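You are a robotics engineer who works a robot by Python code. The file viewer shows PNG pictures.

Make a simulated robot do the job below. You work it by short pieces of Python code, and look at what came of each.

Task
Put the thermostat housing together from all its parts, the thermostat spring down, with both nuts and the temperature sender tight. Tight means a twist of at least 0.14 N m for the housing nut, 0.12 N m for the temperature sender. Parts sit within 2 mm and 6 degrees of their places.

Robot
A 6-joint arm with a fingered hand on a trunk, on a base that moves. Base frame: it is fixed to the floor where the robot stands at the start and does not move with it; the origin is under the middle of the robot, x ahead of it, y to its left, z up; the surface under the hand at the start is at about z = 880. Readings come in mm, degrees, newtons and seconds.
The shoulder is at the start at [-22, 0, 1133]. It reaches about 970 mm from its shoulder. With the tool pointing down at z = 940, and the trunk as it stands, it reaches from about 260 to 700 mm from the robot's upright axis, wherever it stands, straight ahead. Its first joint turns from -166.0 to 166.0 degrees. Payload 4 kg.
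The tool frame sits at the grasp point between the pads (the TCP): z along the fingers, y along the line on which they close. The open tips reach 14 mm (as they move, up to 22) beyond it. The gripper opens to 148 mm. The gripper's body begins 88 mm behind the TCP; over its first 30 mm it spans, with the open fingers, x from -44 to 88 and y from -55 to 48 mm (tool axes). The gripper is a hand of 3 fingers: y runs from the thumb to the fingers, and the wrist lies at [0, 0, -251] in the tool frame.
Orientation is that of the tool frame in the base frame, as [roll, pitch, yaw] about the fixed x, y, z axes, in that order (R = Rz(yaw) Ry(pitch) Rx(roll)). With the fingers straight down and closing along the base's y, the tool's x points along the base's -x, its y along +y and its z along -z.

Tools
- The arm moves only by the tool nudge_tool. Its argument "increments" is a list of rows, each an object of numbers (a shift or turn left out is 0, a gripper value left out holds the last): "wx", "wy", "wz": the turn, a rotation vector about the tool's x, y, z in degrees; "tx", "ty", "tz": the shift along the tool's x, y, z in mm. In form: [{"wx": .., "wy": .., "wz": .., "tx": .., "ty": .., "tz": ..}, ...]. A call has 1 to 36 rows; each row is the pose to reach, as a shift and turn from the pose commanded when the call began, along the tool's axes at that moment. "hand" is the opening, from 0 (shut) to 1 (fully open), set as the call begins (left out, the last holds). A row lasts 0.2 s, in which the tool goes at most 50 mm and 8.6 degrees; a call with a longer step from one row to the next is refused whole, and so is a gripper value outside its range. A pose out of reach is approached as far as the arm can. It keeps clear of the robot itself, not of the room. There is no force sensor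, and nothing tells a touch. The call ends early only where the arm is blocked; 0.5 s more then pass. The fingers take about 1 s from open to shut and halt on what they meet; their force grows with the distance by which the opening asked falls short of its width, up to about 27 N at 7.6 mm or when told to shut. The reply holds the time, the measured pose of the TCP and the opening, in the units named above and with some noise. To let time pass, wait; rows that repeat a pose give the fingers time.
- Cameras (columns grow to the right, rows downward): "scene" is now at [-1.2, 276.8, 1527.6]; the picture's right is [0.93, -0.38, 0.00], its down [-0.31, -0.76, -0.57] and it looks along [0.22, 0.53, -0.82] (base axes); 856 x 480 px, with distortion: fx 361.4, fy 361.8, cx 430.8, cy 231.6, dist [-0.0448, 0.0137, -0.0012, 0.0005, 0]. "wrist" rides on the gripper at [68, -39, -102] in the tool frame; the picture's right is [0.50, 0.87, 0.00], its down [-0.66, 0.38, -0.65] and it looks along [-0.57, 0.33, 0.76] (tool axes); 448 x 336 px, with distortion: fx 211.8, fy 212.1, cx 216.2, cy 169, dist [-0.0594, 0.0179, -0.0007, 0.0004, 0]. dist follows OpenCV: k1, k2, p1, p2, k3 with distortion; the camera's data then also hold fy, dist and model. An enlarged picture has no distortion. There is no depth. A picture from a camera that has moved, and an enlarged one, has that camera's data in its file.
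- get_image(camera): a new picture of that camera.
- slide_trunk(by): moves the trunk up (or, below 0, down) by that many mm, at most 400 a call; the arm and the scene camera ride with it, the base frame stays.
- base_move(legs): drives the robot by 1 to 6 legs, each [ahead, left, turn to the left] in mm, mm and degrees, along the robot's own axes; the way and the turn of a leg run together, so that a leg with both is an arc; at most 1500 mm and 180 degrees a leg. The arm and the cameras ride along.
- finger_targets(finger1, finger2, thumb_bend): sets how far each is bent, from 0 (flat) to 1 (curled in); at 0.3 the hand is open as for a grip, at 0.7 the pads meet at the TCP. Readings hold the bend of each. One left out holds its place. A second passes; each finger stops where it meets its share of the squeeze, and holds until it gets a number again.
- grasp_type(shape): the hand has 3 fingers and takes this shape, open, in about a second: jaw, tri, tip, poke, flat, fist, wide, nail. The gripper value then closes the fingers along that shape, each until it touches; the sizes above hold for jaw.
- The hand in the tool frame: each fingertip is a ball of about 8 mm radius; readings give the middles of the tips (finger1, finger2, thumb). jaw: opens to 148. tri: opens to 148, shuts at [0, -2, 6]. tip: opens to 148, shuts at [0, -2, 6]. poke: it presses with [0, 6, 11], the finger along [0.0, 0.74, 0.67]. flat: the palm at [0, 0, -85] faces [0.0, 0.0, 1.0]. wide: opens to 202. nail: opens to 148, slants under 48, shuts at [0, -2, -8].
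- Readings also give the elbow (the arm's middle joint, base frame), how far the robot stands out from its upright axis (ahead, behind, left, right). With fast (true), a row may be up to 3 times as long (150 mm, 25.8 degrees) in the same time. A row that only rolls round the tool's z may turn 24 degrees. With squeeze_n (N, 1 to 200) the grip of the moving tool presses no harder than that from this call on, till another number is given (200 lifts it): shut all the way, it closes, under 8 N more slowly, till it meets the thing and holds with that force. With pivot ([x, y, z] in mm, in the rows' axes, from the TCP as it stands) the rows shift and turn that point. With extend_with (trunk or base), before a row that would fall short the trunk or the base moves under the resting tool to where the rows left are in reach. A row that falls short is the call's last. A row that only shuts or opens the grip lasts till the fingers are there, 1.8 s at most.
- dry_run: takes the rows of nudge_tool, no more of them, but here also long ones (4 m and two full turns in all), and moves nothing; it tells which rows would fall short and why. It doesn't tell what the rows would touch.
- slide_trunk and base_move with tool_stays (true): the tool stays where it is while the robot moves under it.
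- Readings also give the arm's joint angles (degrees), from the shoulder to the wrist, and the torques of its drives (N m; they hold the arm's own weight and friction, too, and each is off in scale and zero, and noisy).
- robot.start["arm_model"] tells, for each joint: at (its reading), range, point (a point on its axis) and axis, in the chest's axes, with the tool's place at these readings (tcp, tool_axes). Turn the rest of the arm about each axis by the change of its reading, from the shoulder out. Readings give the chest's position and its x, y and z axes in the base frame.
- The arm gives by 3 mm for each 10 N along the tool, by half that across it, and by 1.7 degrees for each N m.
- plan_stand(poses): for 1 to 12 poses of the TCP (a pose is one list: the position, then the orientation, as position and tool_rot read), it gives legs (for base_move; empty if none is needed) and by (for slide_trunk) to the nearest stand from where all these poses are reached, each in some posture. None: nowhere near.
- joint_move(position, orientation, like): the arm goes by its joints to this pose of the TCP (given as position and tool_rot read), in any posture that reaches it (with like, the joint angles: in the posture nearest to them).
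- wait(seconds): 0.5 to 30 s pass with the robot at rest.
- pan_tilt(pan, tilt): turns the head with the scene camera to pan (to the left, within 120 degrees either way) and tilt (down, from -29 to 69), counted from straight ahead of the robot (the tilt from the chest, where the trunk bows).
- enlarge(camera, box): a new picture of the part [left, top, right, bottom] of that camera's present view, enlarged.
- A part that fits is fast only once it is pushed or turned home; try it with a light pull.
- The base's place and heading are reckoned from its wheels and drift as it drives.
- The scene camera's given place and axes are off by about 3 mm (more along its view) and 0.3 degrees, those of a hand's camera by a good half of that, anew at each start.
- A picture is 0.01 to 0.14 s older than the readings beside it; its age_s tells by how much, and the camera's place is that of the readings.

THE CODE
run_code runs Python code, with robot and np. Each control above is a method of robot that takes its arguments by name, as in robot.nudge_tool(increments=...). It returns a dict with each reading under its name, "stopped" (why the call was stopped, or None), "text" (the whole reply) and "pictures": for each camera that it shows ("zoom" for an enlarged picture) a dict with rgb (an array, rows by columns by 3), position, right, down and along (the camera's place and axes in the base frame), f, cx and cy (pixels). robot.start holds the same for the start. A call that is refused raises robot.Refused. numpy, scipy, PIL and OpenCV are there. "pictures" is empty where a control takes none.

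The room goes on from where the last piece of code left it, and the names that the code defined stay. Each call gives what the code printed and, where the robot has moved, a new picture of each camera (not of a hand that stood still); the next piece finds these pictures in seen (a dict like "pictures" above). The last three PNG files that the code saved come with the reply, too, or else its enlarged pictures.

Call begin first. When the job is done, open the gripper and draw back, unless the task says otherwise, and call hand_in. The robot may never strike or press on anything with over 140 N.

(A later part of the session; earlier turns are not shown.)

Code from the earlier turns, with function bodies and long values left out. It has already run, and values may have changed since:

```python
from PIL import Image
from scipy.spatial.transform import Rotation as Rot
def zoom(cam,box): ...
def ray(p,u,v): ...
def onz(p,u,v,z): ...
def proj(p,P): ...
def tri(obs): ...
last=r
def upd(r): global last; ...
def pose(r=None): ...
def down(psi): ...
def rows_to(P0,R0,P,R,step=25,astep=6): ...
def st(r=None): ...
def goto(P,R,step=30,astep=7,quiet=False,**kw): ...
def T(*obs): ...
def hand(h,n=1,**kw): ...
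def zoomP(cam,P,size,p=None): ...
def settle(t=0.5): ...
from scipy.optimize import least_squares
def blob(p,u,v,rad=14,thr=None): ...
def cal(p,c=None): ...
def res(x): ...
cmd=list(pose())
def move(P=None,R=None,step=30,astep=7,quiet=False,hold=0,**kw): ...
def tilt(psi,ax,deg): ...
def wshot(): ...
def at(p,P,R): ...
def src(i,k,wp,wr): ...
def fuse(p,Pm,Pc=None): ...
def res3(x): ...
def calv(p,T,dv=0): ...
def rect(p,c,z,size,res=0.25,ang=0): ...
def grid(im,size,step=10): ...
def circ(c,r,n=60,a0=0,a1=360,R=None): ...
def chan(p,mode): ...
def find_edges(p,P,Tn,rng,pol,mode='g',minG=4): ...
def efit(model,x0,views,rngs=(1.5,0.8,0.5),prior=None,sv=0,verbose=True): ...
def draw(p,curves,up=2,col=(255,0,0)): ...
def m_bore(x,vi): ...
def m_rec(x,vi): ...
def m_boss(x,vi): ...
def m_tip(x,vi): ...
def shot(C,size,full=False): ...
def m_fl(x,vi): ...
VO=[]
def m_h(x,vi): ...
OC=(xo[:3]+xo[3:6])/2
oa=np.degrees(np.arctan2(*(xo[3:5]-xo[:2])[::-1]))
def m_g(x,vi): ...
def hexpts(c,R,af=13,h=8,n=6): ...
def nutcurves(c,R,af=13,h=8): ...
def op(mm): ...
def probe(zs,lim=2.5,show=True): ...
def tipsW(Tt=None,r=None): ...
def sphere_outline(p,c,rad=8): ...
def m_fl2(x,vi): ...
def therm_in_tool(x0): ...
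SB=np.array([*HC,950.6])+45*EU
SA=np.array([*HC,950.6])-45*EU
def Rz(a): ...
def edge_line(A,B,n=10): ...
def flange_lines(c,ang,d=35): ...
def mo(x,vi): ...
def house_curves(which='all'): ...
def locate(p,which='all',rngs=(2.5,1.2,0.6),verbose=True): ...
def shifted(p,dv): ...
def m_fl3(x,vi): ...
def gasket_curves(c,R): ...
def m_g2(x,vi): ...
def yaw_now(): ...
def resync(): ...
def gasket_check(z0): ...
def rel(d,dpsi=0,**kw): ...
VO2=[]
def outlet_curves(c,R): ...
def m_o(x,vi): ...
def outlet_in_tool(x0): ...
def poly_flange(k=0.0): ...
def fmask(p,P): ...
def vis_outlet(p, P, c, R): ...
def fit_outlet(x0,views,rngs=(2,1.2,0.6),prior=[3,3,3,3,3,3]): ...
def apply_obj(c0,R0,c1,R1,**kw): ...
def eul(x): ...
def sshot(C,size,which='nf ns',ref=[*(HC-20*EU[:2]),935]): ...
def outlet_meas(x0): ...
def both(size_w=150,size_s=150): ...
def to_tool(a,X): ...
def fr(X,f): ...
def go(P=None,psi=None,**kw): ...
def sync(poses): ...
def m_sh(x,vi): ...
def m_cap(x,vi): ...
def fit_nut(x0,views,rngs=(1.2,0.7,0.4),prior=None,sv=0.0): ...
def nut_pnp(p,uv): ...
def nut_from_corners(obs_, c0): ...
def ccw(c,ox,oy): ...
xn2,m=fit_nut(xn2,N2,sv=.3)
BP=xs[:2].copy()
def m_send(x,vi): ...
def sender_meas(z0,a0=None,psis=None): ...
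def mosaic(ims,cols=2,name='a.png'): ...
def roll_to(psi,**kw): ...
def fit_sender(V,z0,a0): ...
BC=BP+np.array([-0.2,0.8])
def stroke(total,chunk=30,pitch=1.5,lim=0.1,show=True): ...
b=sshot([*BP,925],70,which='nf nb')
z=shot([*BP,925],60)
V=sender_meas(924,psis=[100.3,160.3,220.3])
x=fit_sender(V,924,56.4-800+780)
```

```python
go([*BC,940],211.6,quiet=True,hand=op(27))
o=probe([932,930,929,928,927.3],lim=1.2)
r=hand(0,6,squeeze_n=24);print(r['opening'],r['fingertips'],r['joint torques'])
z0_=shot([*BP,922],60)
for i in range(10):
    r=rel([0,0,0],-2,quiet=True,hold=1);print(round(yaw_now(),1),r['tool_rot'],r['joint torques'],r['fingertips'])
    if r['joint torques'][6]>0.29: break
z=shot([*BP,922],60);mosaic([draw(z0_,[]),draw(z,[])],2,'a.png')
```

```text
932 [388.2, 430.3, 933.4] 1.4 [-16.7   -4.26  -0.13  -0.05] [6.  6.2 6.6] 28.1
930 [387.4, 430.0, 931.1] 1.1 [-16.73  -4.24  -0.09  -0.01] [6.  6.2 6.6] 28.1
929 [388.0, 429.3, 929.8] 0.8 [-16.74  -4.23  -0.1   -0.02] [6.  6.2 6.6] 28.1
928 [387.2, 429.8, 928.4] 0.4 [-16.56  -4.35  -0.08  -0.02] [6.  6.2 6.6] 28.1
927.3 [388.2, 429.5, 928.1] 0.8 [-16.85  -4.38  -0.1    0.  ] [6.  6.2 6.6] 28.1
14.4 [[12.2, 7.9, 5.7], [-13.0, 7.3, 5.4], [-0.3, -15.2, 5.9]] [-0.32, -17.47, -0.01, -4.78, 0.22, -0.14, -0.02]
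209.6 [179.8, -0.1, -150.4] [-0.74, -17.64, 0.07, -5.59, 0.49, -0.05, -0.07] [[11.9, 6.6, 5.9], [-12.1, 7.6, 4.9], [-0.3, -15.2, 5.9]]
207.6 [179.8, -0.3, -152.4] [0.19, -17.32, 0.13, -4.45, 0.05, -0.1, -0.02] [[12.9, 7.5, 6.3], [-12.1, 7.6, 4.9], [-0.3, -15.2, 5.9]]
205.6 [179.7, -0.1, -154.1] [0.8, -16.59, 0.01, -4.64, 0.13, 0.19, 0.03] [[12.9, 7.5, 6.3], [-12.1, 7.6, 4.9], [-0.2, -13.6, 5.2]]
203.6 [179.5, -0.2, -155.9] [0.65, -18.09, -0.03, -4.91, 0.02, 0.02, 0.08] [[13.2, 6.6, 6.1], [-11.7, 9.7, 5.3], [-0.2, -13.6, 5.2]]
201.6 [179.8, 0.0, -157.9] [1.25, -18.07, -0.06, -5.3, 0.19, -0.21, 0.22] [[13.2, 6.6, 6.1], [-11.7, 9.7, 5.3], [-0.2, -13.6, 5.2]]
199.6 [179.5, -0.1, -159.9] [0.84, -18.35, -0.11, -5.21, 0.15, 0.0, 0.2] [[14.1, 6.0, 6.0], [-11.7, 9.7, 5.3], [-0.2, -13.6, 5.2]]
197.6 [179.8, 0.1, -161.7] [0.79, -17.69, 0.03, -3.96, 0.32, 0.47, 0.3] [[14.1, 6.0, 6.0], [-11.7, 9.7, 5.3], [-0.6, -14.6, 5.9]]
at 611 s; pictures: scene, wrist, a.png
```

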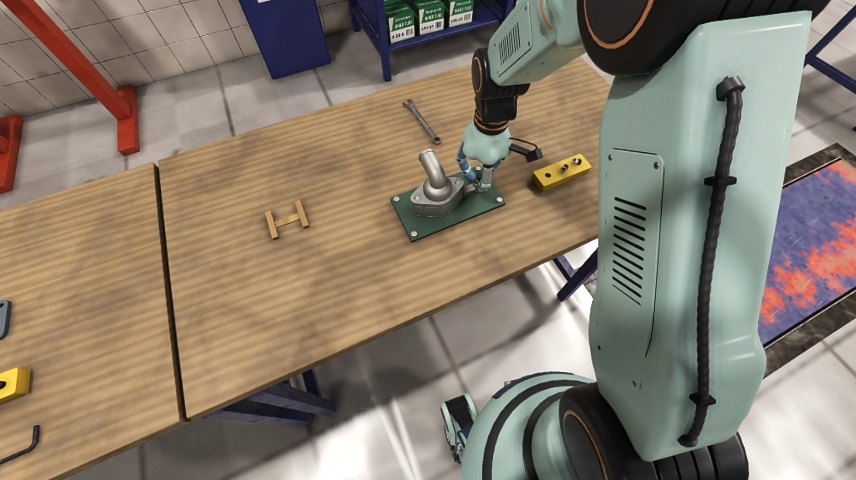

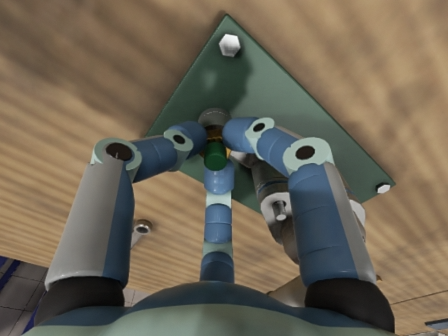

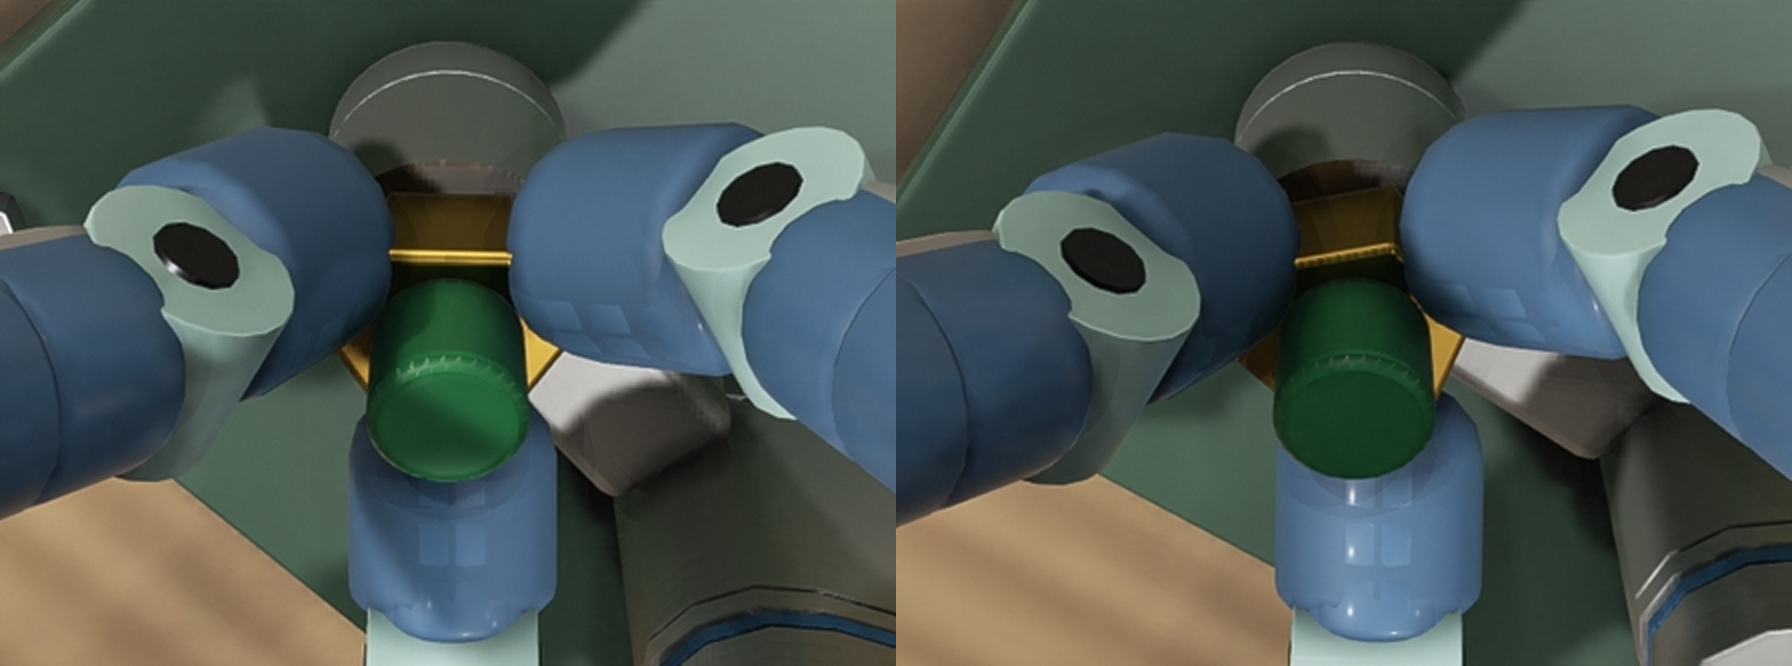

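```python
for i in range(3): print(settle()['joint torques'])
r=hand(op(28),4);print(r['joint torques']);rel([0,0,30],step=8,quiet=True)
V=sender_meas(924,psis=[160.3,100.3])
xSend=fit_sender(V,924,60)
mosaic([draw(v,m_send(xSend,0),1)[:333,:600] for v in V],3,'a.png')
# outlet spout geometry from the earlier views
def m_sp(x,vi):
    c=OC+Rz(oa).apply([0,x[0],x[1]]);R=Rz(oa)*Rot.from_euler('x',-90+x[3],degrees=True);return [(*circ(c,x[2],40,R=R),0,'g')]
X=T((VO2[1],(1348-896)/2,240/2),(VO[2],1117-896,82));print(Rz(oa).inv().apply(X-OC))
X=T((VO2[0],325/2,300/2),(VO[3],284,497-333));print(Rz(oa).inv().apply(X-OC))
```

```text
[0.65, -17.91, -0.04, -3.75, 0.26, 0.39, 0.3]
[0.69, -17.4, -0.1, -3.98, 0.32, 0.38, 0.23]
[0.59, -17.52, -0.09, -4.21, 0.27, 0.38, 0.28]
[0.72, -16.5, -0.13, -4.32, -0.05, -0.14, -0.04]
sender [388.02 428.76 923.85  49.71] angle mod 60 49.709846250624096 69
[557.86 637.55 938.29] [0.02 0.02]
[-0.05 53.98 50.01]
[602.66 583.27 908.76] [0.38 0.38]
[  4.1  -16.28  20.48]
at 620 s; pictures: scene, wrist, a.png
```

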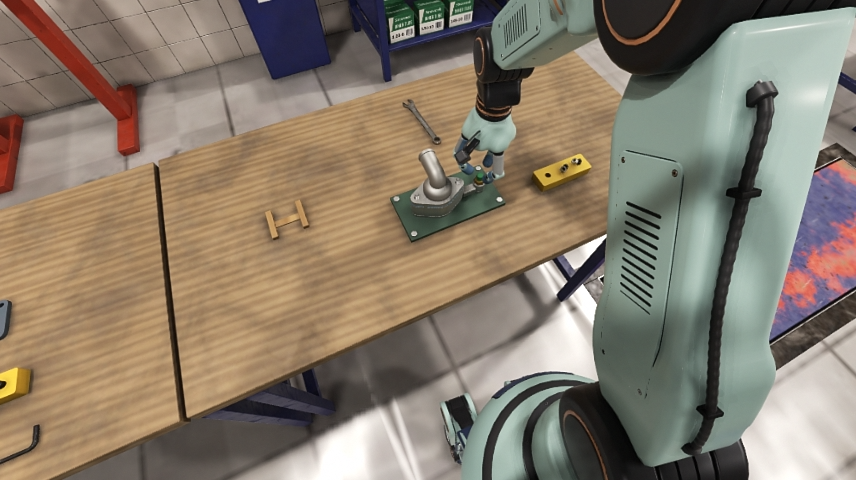

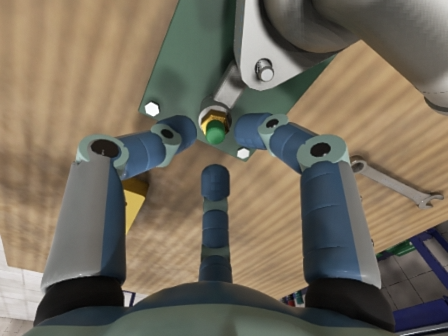

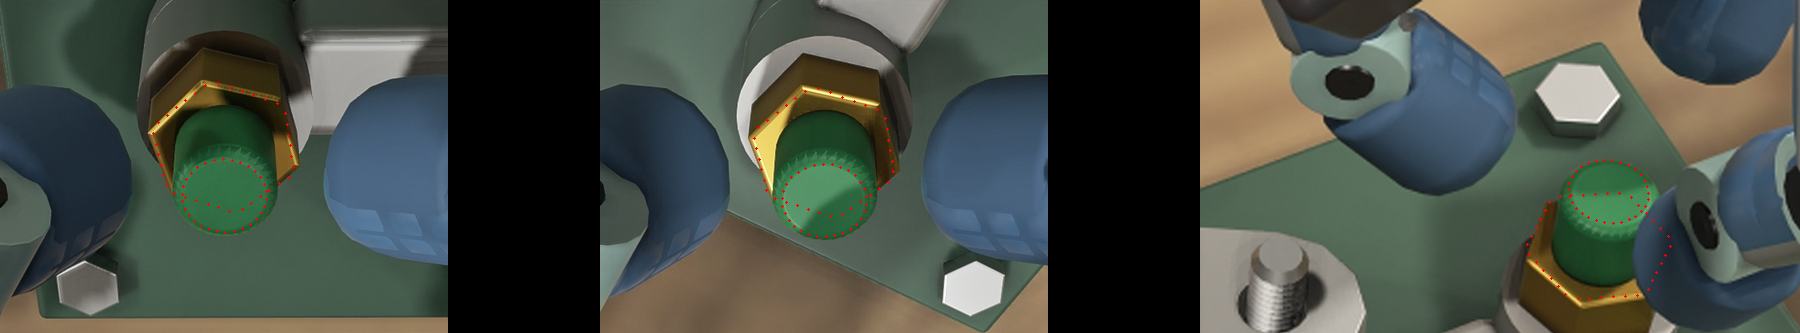

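```python
AM=robot.start['arm_model']
def fk(q,r=None):
    r=r or last;P=np.array(AM['tcp'],float);R=Rot.from_matrix(np.array(AM['tool_axes']).T)
    pts=[]
    for i in range(6,-1,-1):
        if i==2: continue
        D=Rot.from_rotvec(np.array(AM['axis'][i])/np.linalg.norm(AM['axis'][i])*(q[i]-AM['at'][i]),degrees=True);p=np.array(AM['point'][i])
        P=p+D.apply(P-p);R=D*R
    Cx=Rot.from_matrix(np.array(r['chest axes']).T);return np.array(r['chest position'])+Cx.apply(P),Cx*R
print(fk(last['joint angles'])[0],last['position'],fk(last['joint angles'])[1].as_euler('xyz',degrees=True),last['tool_rot'])
def ik(P,R,q0):
    idx=[0,1,3,4,5,6]
    def f(x):
        q=np.zeros(7);q[idx]=x;p,r=fk(q);return np.r_[p-P,(r*R.inv()).as_rotvec(degrees=True)*5]
    s=least_squares(f,np.array(q0,float)[idx]);q=np.zeros(7);q[idx]=s.x;return q,s.cost
def jac(q):
    P,R=fk(q);J=[]
    for i in [0,1,3,4,5,6]:
        q2=np.array(q,float);q2[i]+=0.01;p,r=fk(q2);J.append(np.r_[(p-P)/1000,(r*R.inv()).as_rotvec()]/np.radians(0.01))
    return np.array(J).T
PAIR={'cam':-30,'t2':-150,'12':90}   # psi = c + offset
def lean(c,al,pair='cam'):
    """hand leaning by al towards azimuth c, the finger pair on the c side"""
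    return Rot.from_rotvec(Rz(c+90).apply([1,0,0])*al,degrees=True)*down(c+PAIR[pair])
print(lean(100,45).apply([0,0,-1]))
for nm,S,c0 in (('A',SA,280.3),('B',SB,100.3)):
  for pair in ('cam','t2'):
    for al in (35,45):
        out=[]
        for dc in (-40,0,40):
            c=c0+dc;psi=(c+PAIR[pair]+90)%360-90
            q,e=ik(S,lean(c,al,pair),[-5,20,0,100,0,50,95-psi]);out.append(q[[0,4,5,6]].round())
        print(nm,pair,al,out)
```

```text
[388.61 428.62 957.45] [388.4, 429.3, 958.3] [-179.95   -0.3   100.29] [-180.0, -0.2, 100.4]
[-0.12  0.7   0.71]
A cam 35 [array([  14.,   66.,   39., -191.]), array([  14.,   39.,   62., -199.]), array([  7.,  19.,  80., 144.])]
A cam 45 [array([  19.,   78.,   47., -206.]), array([  17.,   44.,   70., -205.]), array([  9.,  23.,  91., 143.])]
A t2 35 [array([ 14.,  66.,  39., -71.]), array([ 14.,  39.,  62., -79.]), array([  7.,  19.,  80., -96.])]
A t2 45 [array([ 19.,  78.,  47., -86.]), array([ 17.,  44.,  70., -85.]), array([  9.,  23.,  91., -97.])]
B cam 35 [array([-24., -23.,  79.,  95.]), array([-30., -43.,  60.,  80.]), array([-30., -72.,  38.,  73.])]
B cam 45 [array([-26., -26.,  90.,  96.]), array([-34., -48.,  69.,  86.]), array([-35., -84.,  47.,  88.])]
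B t2 35 [array([-24., -23.,  79., 215.]), array([-30., -43.,  60., 200.]), array([-30., -72.,  38., 193.])]
B t2 45 [array([-26., -26.,  90., 216.]), array([-34., -48.,  69., 206.]), array([-35., -84.,  47., 208.])]
at 620 s; pictures: none, as the robot has not moved
```

```python
def ft(f1=None,f2=None,th=None,show=True):
    kw={k:float(v) for k,v in dict(finger1=f1,finger2=f2,thumb_bend=th).items() if v is not None}
    r=upd(robot.finger_targets(**kw))
    if show: tips()
    return r
def tips():
    r=last;t=np.array(r['fingertips']);print('t',r['time_s'],'bend',r['bend'],[fr(t[i],i).round(1).tolist() for i in range(3)],r['opening'])
go([392,230,985],180,hand=op(60),squeeze_n=8);go([392,202,960],214)
ft(0.55,1.0,0.55);settle(1);tips();settle(1);tips();settle(1);tips()
ims=[]
for b in (0.62,0.65,0.67,0.69,0.62):
    ft(b,None,b);settle();tips()
    ims.append(shot(cmd[0],70)['rgb'])
mosaic(ims,3,'a.png')
```

```text
t 622.6 pos [392.2, 230.0, 984.2] rot [179.6, -0.2, -179.7] err [ 0.2  0.  -0.8] [0.4 0.2 0.3] open 57.6 stop None []
t 624.0 pos [393.0, 202.1, 959.8] rot [179.6, 0.1, -145.9] err [ 1.   0.1 -0.2] [0.39 0.14 0.1 ] open 57.6 stop None []
t 625.2 bend [0.55, 0.65, 0.55] [[36.7, -0.2, 6.6], [19.8, 0.3, 2.3], [36.0, -0.2, 6.4]] 47.4
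t 626.2 bend [0.55, 0.75, 0.55] [[36.7, -0.2, 6.6], [3.4, -0.2, -4.6], [36.0, -0.2, 6.4]] 47.4
t 627.2 bend [0.55, 0.84, 0.55] [[36.7, -0.2, 6.6], [-11.1, -0.4, -17.2], [36.0, -0.2, 6.4]] 46.8
t 628.2 bend [0.55, 0.92, 0.38] [[36.7, -0.2, 6.6], [-21.2, 0.8, -29.6], [33.6, 1.0, 4.0]] 45.4
t 629.5 bend [0.62, 0.97, 0.62] [[23.1, -0.6, 6.2], [-22.2, 0.5, -39.1], [17.0, -0.3, -0.9]] 20.3
t 630.0 bend [0.62, 0.98, 0.63] [[23.1, -0.6, 6.2], [-21.8, -0.1, -42.0], [14.9, -0.2, -2.1]] 18.9
t 630.9 bend [0.65, 1.0, 0.66] [[18.7, -0.0, 5.5], [-21.7, 1.9, -44.8], [9.7, 0.2, -4.4]] 10.3
t 631.4 bend [0.65, 1.0, 0.66] [[16.9, 0.1, 6.1], [-21.7, 1.9, -44.8], [9.7, 0.2, -4.4]] 10.2
t 632.3 bend [0.67, 1.0, 0.68] [[14.6, 0.1, 5.9], [-21.7, 1.9, -44.8], [4.9, 0.1, -3.0]] 4.9
t 632.8 bend [0.67, 1.0, 0.68] [[14.6, 0.1, 5.9], [-21.7, 1.9, -44.8], [4.9, 0.1, -3.0]] 4.8
t 633.7 bend [0.68, 1.0, 0.7] [[12.6, 0.7, 6.2], [-21.7, 1.9, -44.8], [2.3, -0.4, -2.6]] 0.9
t 634.2 bend [0.68, 1.0, 0.7] [[12.6, 0.7, 6.2], [-21.7, 1.9, -44.8], [2.3, -0.4, -2.6]] 0.9
t 635.5 bend [0.64, 1.0, 0.64] [[19.3, 0.3, 5.5], [-21.7, 1.9, -44.8], [14.9, -0.1, -1.7]] 15.3
t 636.0 bend [0.62, 1.0, 0.63] [[21.2, 0.3, 6.0], [-21.7, 1.9, -44.8], [15.0, 0.7, -1.9]] 18.4
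at 636 s; pictures: scene, wrist, a.png
```

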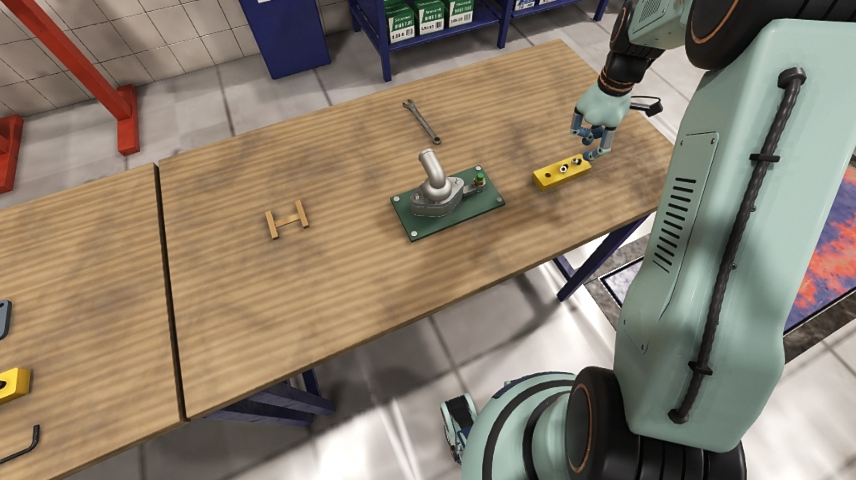

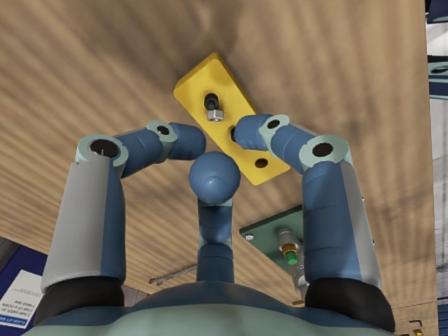

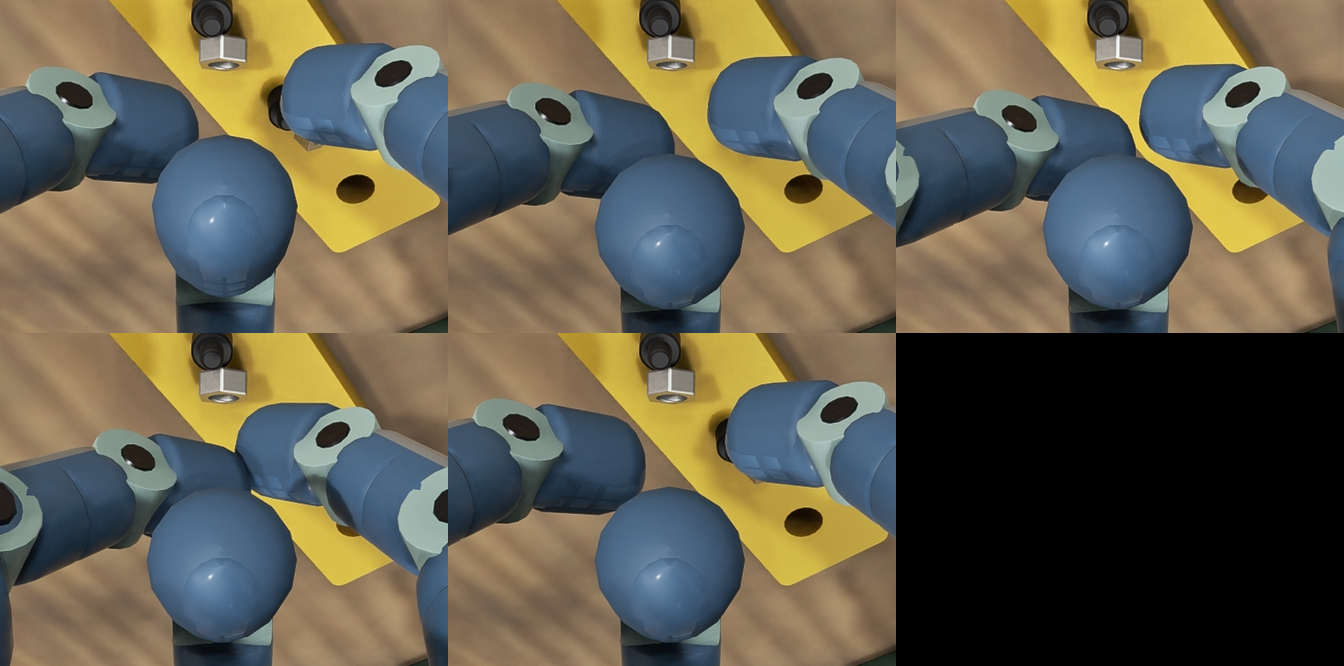

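```python
ims=[]
hand(op(60),6,squeeze_n=25);tips()
ft(0.55,0.85,0.55);settle(2);tips()
for b in (0.62,0.66):
    ft(b,None,b);settle(1);tips()
ims.append(shot(cmd[0],110)['rgb']);ims.append(zoomP('scene',cmd[0]+[0,0,30],140)['rgb'])
hand(op(60),6);tips()
ft(0.55,0.55,1.0);settle(2);tips();settle(2);tips()
for b in (0.62,0.66):
    ft(b,b,None);settle(1);tips()
ims.append(shot(cmd[0],110)['rgb']);ims.append(zoomP('scene',cmd[0]+[0,0,30],140)['rgb'])
mosaic(ims,2,'a.png')
```

```text
t 637.7 bend [0.56, 0.56, 0.53] [[33.7, -0.4, 4.9], [33.6, 0.4, 4.5], [40.0, 0.2, 5.6]] 58.9
t 638.9 bend [0.55, 0.83, 0.54] [[36.1, -1.0, 6.1], [-10.2, 0.5, -14.7], [35.8, 0.3, 6.0]] 47.1
t 640.9 bend [0.55, 0.85, 0.57] [[36.1, -1.0, 6.1], [-13.4, 0.0, -17.0], [26.0, 0.5, -2.1]] 39.3
t 641.8 bend [0.62, 0.85, 0.63] [[23.1, 0.0, 5.9], [-13.4, 0.0, -17.0], [13.7, 0.6, -2.1]] 18.4
t 642.8 bend [0.62, 0.85, 0.63] [[22.2, -0.1, 6.0], [-13.4, 0.0, -17.0], [13.7, 0.6, -2.1]] 18.6
t 643.7 bend [0.66, 0.85, 0.67] [[16.5, -0.5, 7.1], [-13.4, 0.0, -17.0], [8.9, -0.1, -1.1]] 7.6
t 644.7 bend [0.66, 0.85, 0.67] [[16.5, -0.5, 7.1], [-13.4, 0.0, -17.0], [8.9, -0.1, -1.1]] 7.6
t 646.0 bend [0.54, 0.54, 0.54] [[38.3, -0.7, 5.2], [38.1, 0.5, 6.5], [38.6, 0.0, 6.7]] 59.9
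t 647.3 bend [0.55, 0.55, 0.95] [[36.4, -0.7, 6.1], [35.5, 1.2, 5.9], [-22.6, 0.5, -26.6]] 30.3
t 649.3 bend [0.55, 0.55, 1.0] [[36.4, -0.7, 6.1], [35.5, 1.2, 5.9], [-29.4, -0.2, -38.2]] 40.1
t 651.3 bend [0.55, 0.55, 1.0] [[36.4, -0.7, 6.1], [35.5, 1.2, 5.9], [-29.4, -0.2, -38.2]] 40.0
t 652.1 bend [0.62, 0.62, 1.0] [[22.9, -0.7, 5.9], [23.2, -0.7, 6.2], [-29.4, -0.2, -38.2]] 36.6
t 653.1 bend [0.62, 0.62, 1.0] [[22.9, -0.7, 5.9], [23.2, -0.7, 6.2], [-29.4, -0.2, -38.2]] 36.5
t 654.2 bend [0.66, 0.66, 1.0] [[16.3, -0.3, 6.1], [15.9, -0.7, 5.9], [-29.4, -0.2, -38.2]] 35.5
t 655.2 bend [0.66, 0.66, 1.0] [[16.3, -0.3, 6.1], [15.9, -0.7, 5.9], [-29.4, -0.2, -38.2]] 35.6
at 655 s; pictures: scene, wrist, a.png
```

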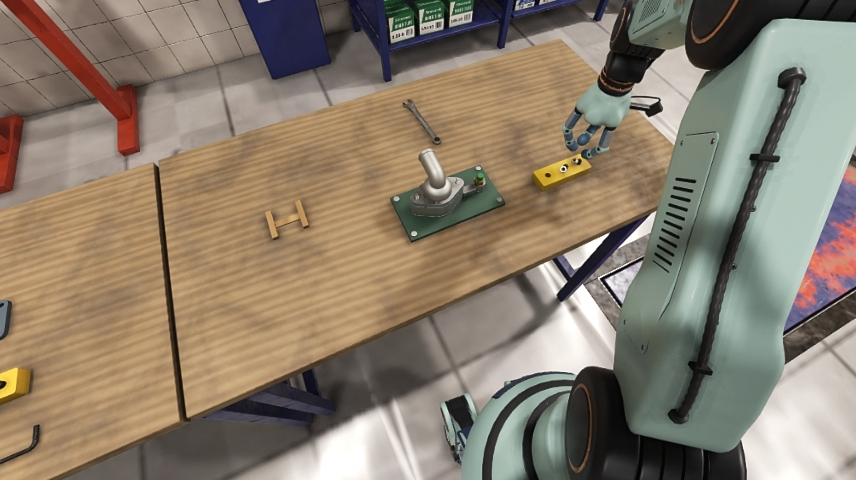

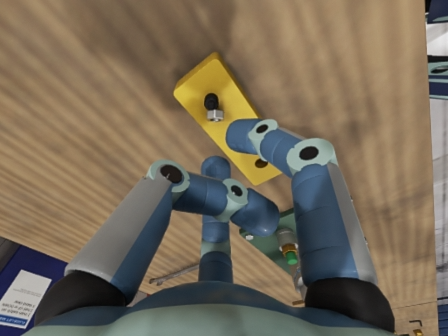

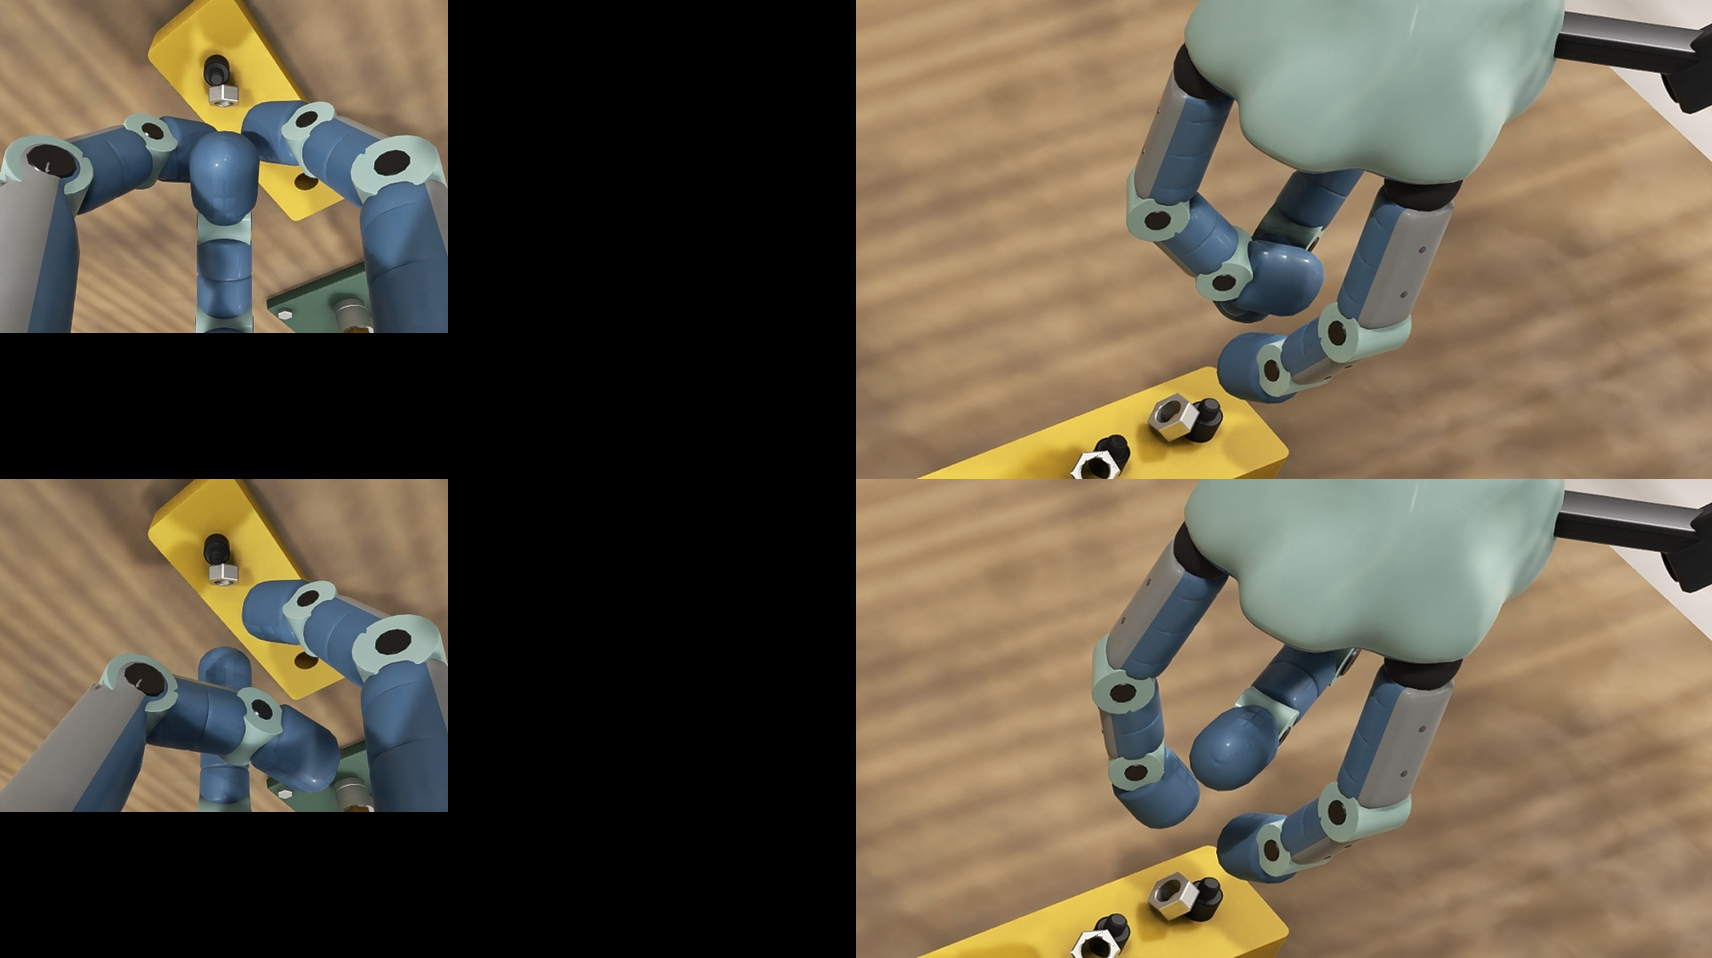

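```python
def nut_frame(x):
    R=Rot.from_rotvec(x[3:],degrees=True);ax=R.apply([0,0,1.]);return x[:3]-3.25*ax,ax,R
def side_normal(R):
    N_=R.apply([[np.cos(t),np.sin(t),0] for t in np.radians([0,60,120])]);return N_[np.abs(N_[:,2]).argmin()]
def pinch_pose(x,alpha=40,up=0.8,yg=7.6):
    c,ax,R=nut_frame(x);n=side_normal(R)
    if np.cross(n,ax)[2]<0: n=-n     # tool x so that the nut leans to -y(tool)
    n=n.copy();n[2]=0;n/=np.linalg.norm(n);psi=np.degrees(np.arctan2(n[1],n[0]));tl=np.degrees(np.arccos(ax[2]))
    Rt=lean(psi-90,alpha-tl,'12');return c+up*ax-Rt.apply([0,yg,6]),Rt,psi
Pg,Rg,psi=pinch_pose(xn2);print(Pg,psi,Rg.inv().apply(nut_frame(xn2)[1]))
ft(0.615,0.615,None)
go([392,205,960],psi,astep=8)
move(Pg+[0,0,25],Rg,step=10,squeeze_n=7);move(Pg+[0,0,5],Rg,step=5,hold=2);settle();tips()
def nutcurves(c,R,af=13,h=6.5):
    top,Tn,V=hexpts(c,R,af);ax=R.apply([0,0,1.])
    return [top,top-ax*h,np.concatenate([V-ax*h*t for t in np.linspace(0,1,6)]),circ(c,4,24,R=R)[0]]
def ncv(x): return nutcurves(x[:3],Rot.from_rotvec(x[3:6],degrees=True))
a=shot(xn2[:3],50);b=sshot(xn2[:3],60,which='nf nb')
mosaic([draw(a,ncv(xn2)+[sphere_outline(a,c) for c in tipsW(a['T'])[:2]]),draw(b,ncv(xn2),1)],2,'a.png')
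```

```text
[396.08 210.59 914.87] -23.988067717784308 [ 0.04 -0.64 -0.77]
t 656.2 bend [0.61, 0.61, 1.0] [[23.8, -0.6, 6.3], [24.2, -0.1, 6.2], [-29.4, -0.2, -38.2]] 36.8
t 662.8 pos [391.8, 204.9, 961.2] rot [-180.0, -0.1, -23.8] err [-0.2 -0.1  1.2] [-0.04 -0.09  0.19] open 37.0 stop None []
t 663.8 pos [397.0, 210.1, 939.3] rot [172.4, 0.3, -23.9] err [ 0.92 -0.49 -0.57] [0.26 0.21 0.09] open 37.4 stop None []
t 665.5 pos [395.5, 211.0, 920.6] rot [172.5, 0.3, -23.9] err [-0.58  0.41  0.73] [0.36 0.17 0.09] open 36.4 stop None []
t 666.0 bend [0.61, 0.61, 1.0] [[23.8, -0.6, 6.3], [24.2, -0.1, 6.2], [-28.9, -0.7, -38.4]] 36.8
at 666 s; pictures: scene, wrist, a.png
```

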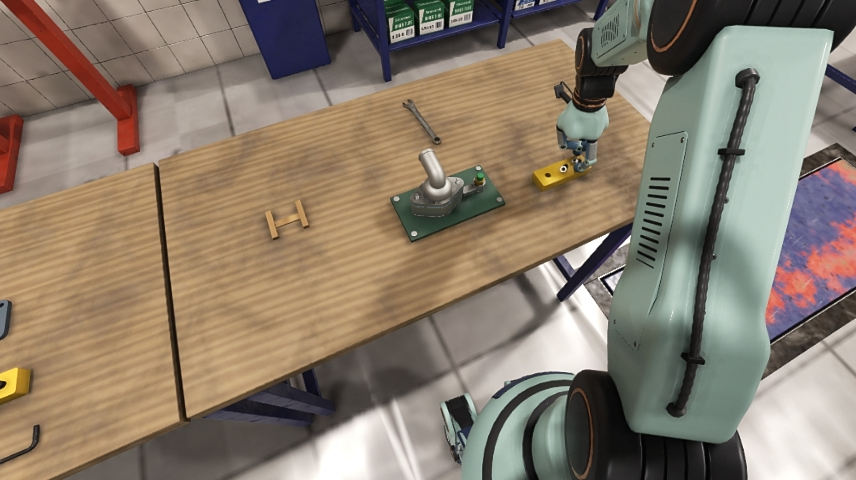

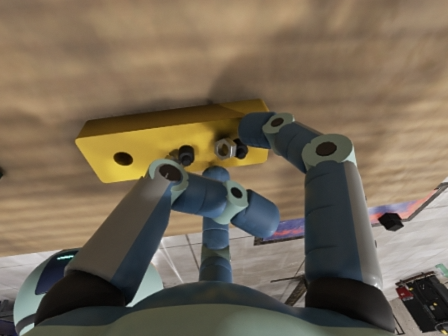

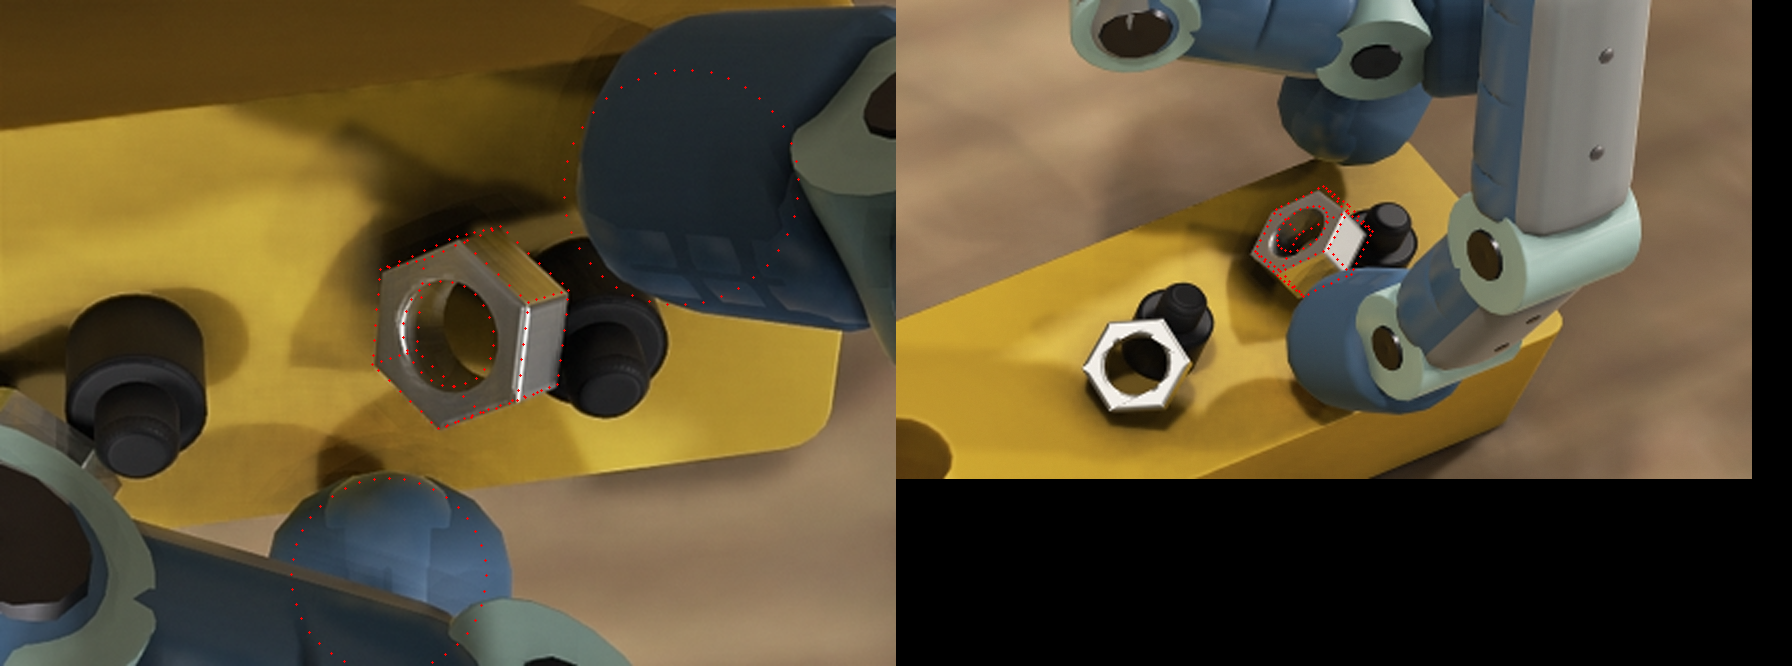

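```python
o=probe(Pg[2]+np.array([3,2,1.2,0.5]),lim=0.9)
ft(0.64,0.64,None)
ft(0.70,0.70,None);settle(1);tips();print(last['joint torques'])
a=shot(xn2[:3],50);b=sshot(xn2[:3],60,which='nf nb')
mosaic([draw(a,ncv(xn2)+[sphere_outline(a,c) for c in tipsW(a['T'])[:2]]),draw(b,ncv(xn2),1)],2,'a.png')
```

```text
917.9 [397.0, 211.1, 918.7] 0.8 [-19.51  -5.03  -0.06  -0.02] [  6.3   6.2 -38.4] 36.3
916.9 [396.9, 210.0, 916.7] -0.2 [-19.6   -4.89  -0.03  -0.01] [  6.3   6.2 -38.4] 37.1
916.1 [397.1, 211.2, 915.8] -0.3 [-19.33  -4.7   -0.13   0.  ] [  6.3   5.4 -39.3] 37.2
915.4 [396.9, 211.1, 915.6] 0.2 [-18.27  -4.32  -0.07   0.01] [  6.3   5.7 -37.8] 36.7
t 670.4 bend [0.62, 0.64, 1.0] [[21.5, -0.1, 6.7], [18.7, 0.9, 6.3], [-27.0, -0.0, -37.8]] 36.6
t 671.7 bend [0.62, 0.67, 1.0] [[21.5, -0.1, 6.7], [12.5, 0.1, 6.4], [-28.3, -0.0, -39.3]] 37.2
t 672.7 bend [0.62, 0.68, 1.0] [[21.5, -0.1, 6.7], [10.9, -0.9, 5.9], [-28.3, -0.0, -39.3]] 37.9
[0.95, -16.89, -0.09, -4.11, 0.11, -0.22, -0.01]
at 673 s; pictures: scene, wrist, a.png
```

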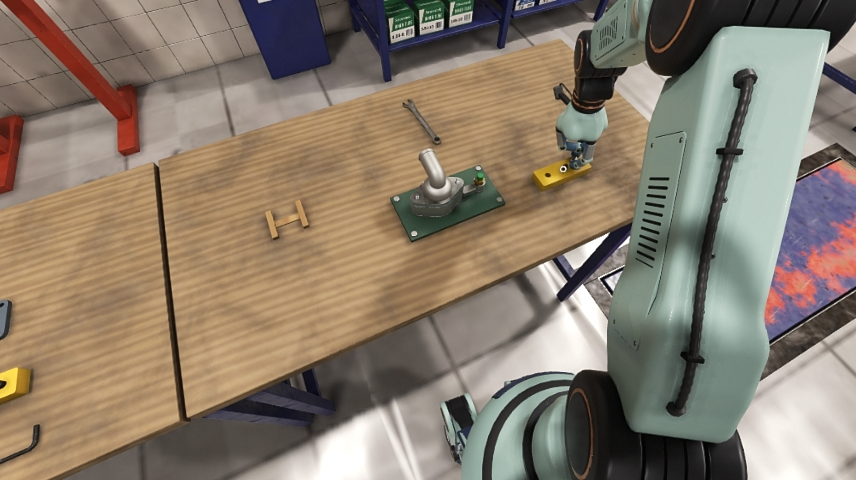

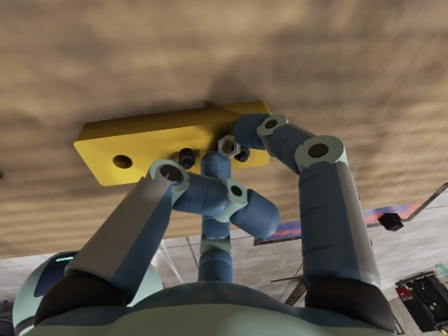

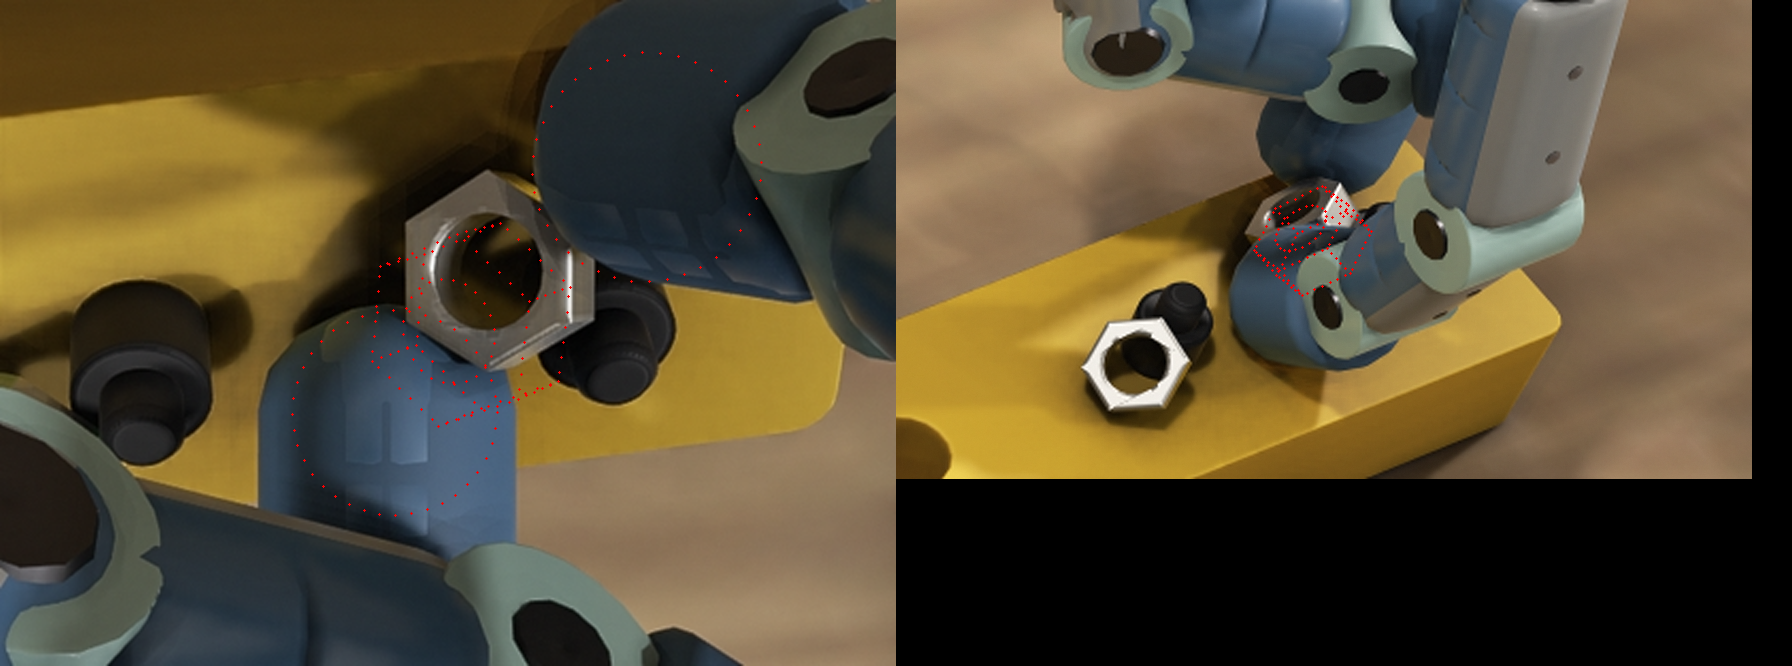

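```python
def nut_pnp(p,uv,x0):
    V=hexpts(np.zeros(3),Rz(0),12.8)[2];best=None
    for sh in range(6):
        def f(x):
            X=Rot.from_rotvec(x[3:],degrees=True).apply(np.roll(V,sh,0)[:len(uv)])+x[:3]
            return np.r_[(proj(p,X)-np.array(uv)).ravel(),(x[:3]-x0[:3])*0.3]
        s=least_squares(f,x0);R=Rot.from_rotvec(s.x[3:],degrees=True)
        e=s.cost+(R*Rot.from_rotvec(x0[3:],degrees=True).inv()).magnitude()*3
        if best is None or e<best[0]: best=(e,s.x)
    return best[1]
def nut_info(x,a):
    c,ax,R=nut_frame(x);Rt=a['T'][1];N_=Rt.inv().apply(R.apply([[np.cos(t),np.sin(t),0] for t in np.radians([0,60,120])]))
    print('nut centre',c,'axis',ax,'tilt',np.degrees(np.arccos(ax[2])).round(1),'| in tool',to_tool(a,c),Rt.inv().apply(ax),'flat',N_[np.abs(N_[:,0]).argmax()])
x=nut_pnp(a,np.array([(490,170),(405,222),(406,322),(492,368),(573,312)])/2,xn2+[5,-2,0,0,0,0])
x,m=fit_nut(x,[a],rngs=(.7,.4),prior=[2,2,2,10,10,10]);nut_info(x,a)
rel([0,0,1.5],hold=1,quiet=True);tips();print(last['joint torques'])
a2=shot(x[:3],40);b=sshot(x[:3],50,which='nf nb')
mosaic([draw(a,ncv(x)),draw(a2,ncv(x)),draw(b,ncv(x),1)],2,'a.png')
```

```text
fit [398.94 202.25 910.97 -17.08  46.1   39.05] n 56 med mm 0.058
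nut centre [397.12 200.66 908.81] axis [0.56 0.49 0.67] tilt 48.1 | in tool [4.83 7.42 8.82] [ 0.31 -0.58 -0.75] flat [-0.93 -0.01 -0.38]
t 673.6 bend [0.62, 0.68, 1.0] [[21.5, -0.1, 6.7], [10.0, 0.6, 7.2], [-28.3, -0.0, -39.3]] 38.0
[1.2, -18.87, -0.06, -5.0, -0.04, -0.17, -0.03]
at 674 s; pictures: scene, wrist, a.png
```

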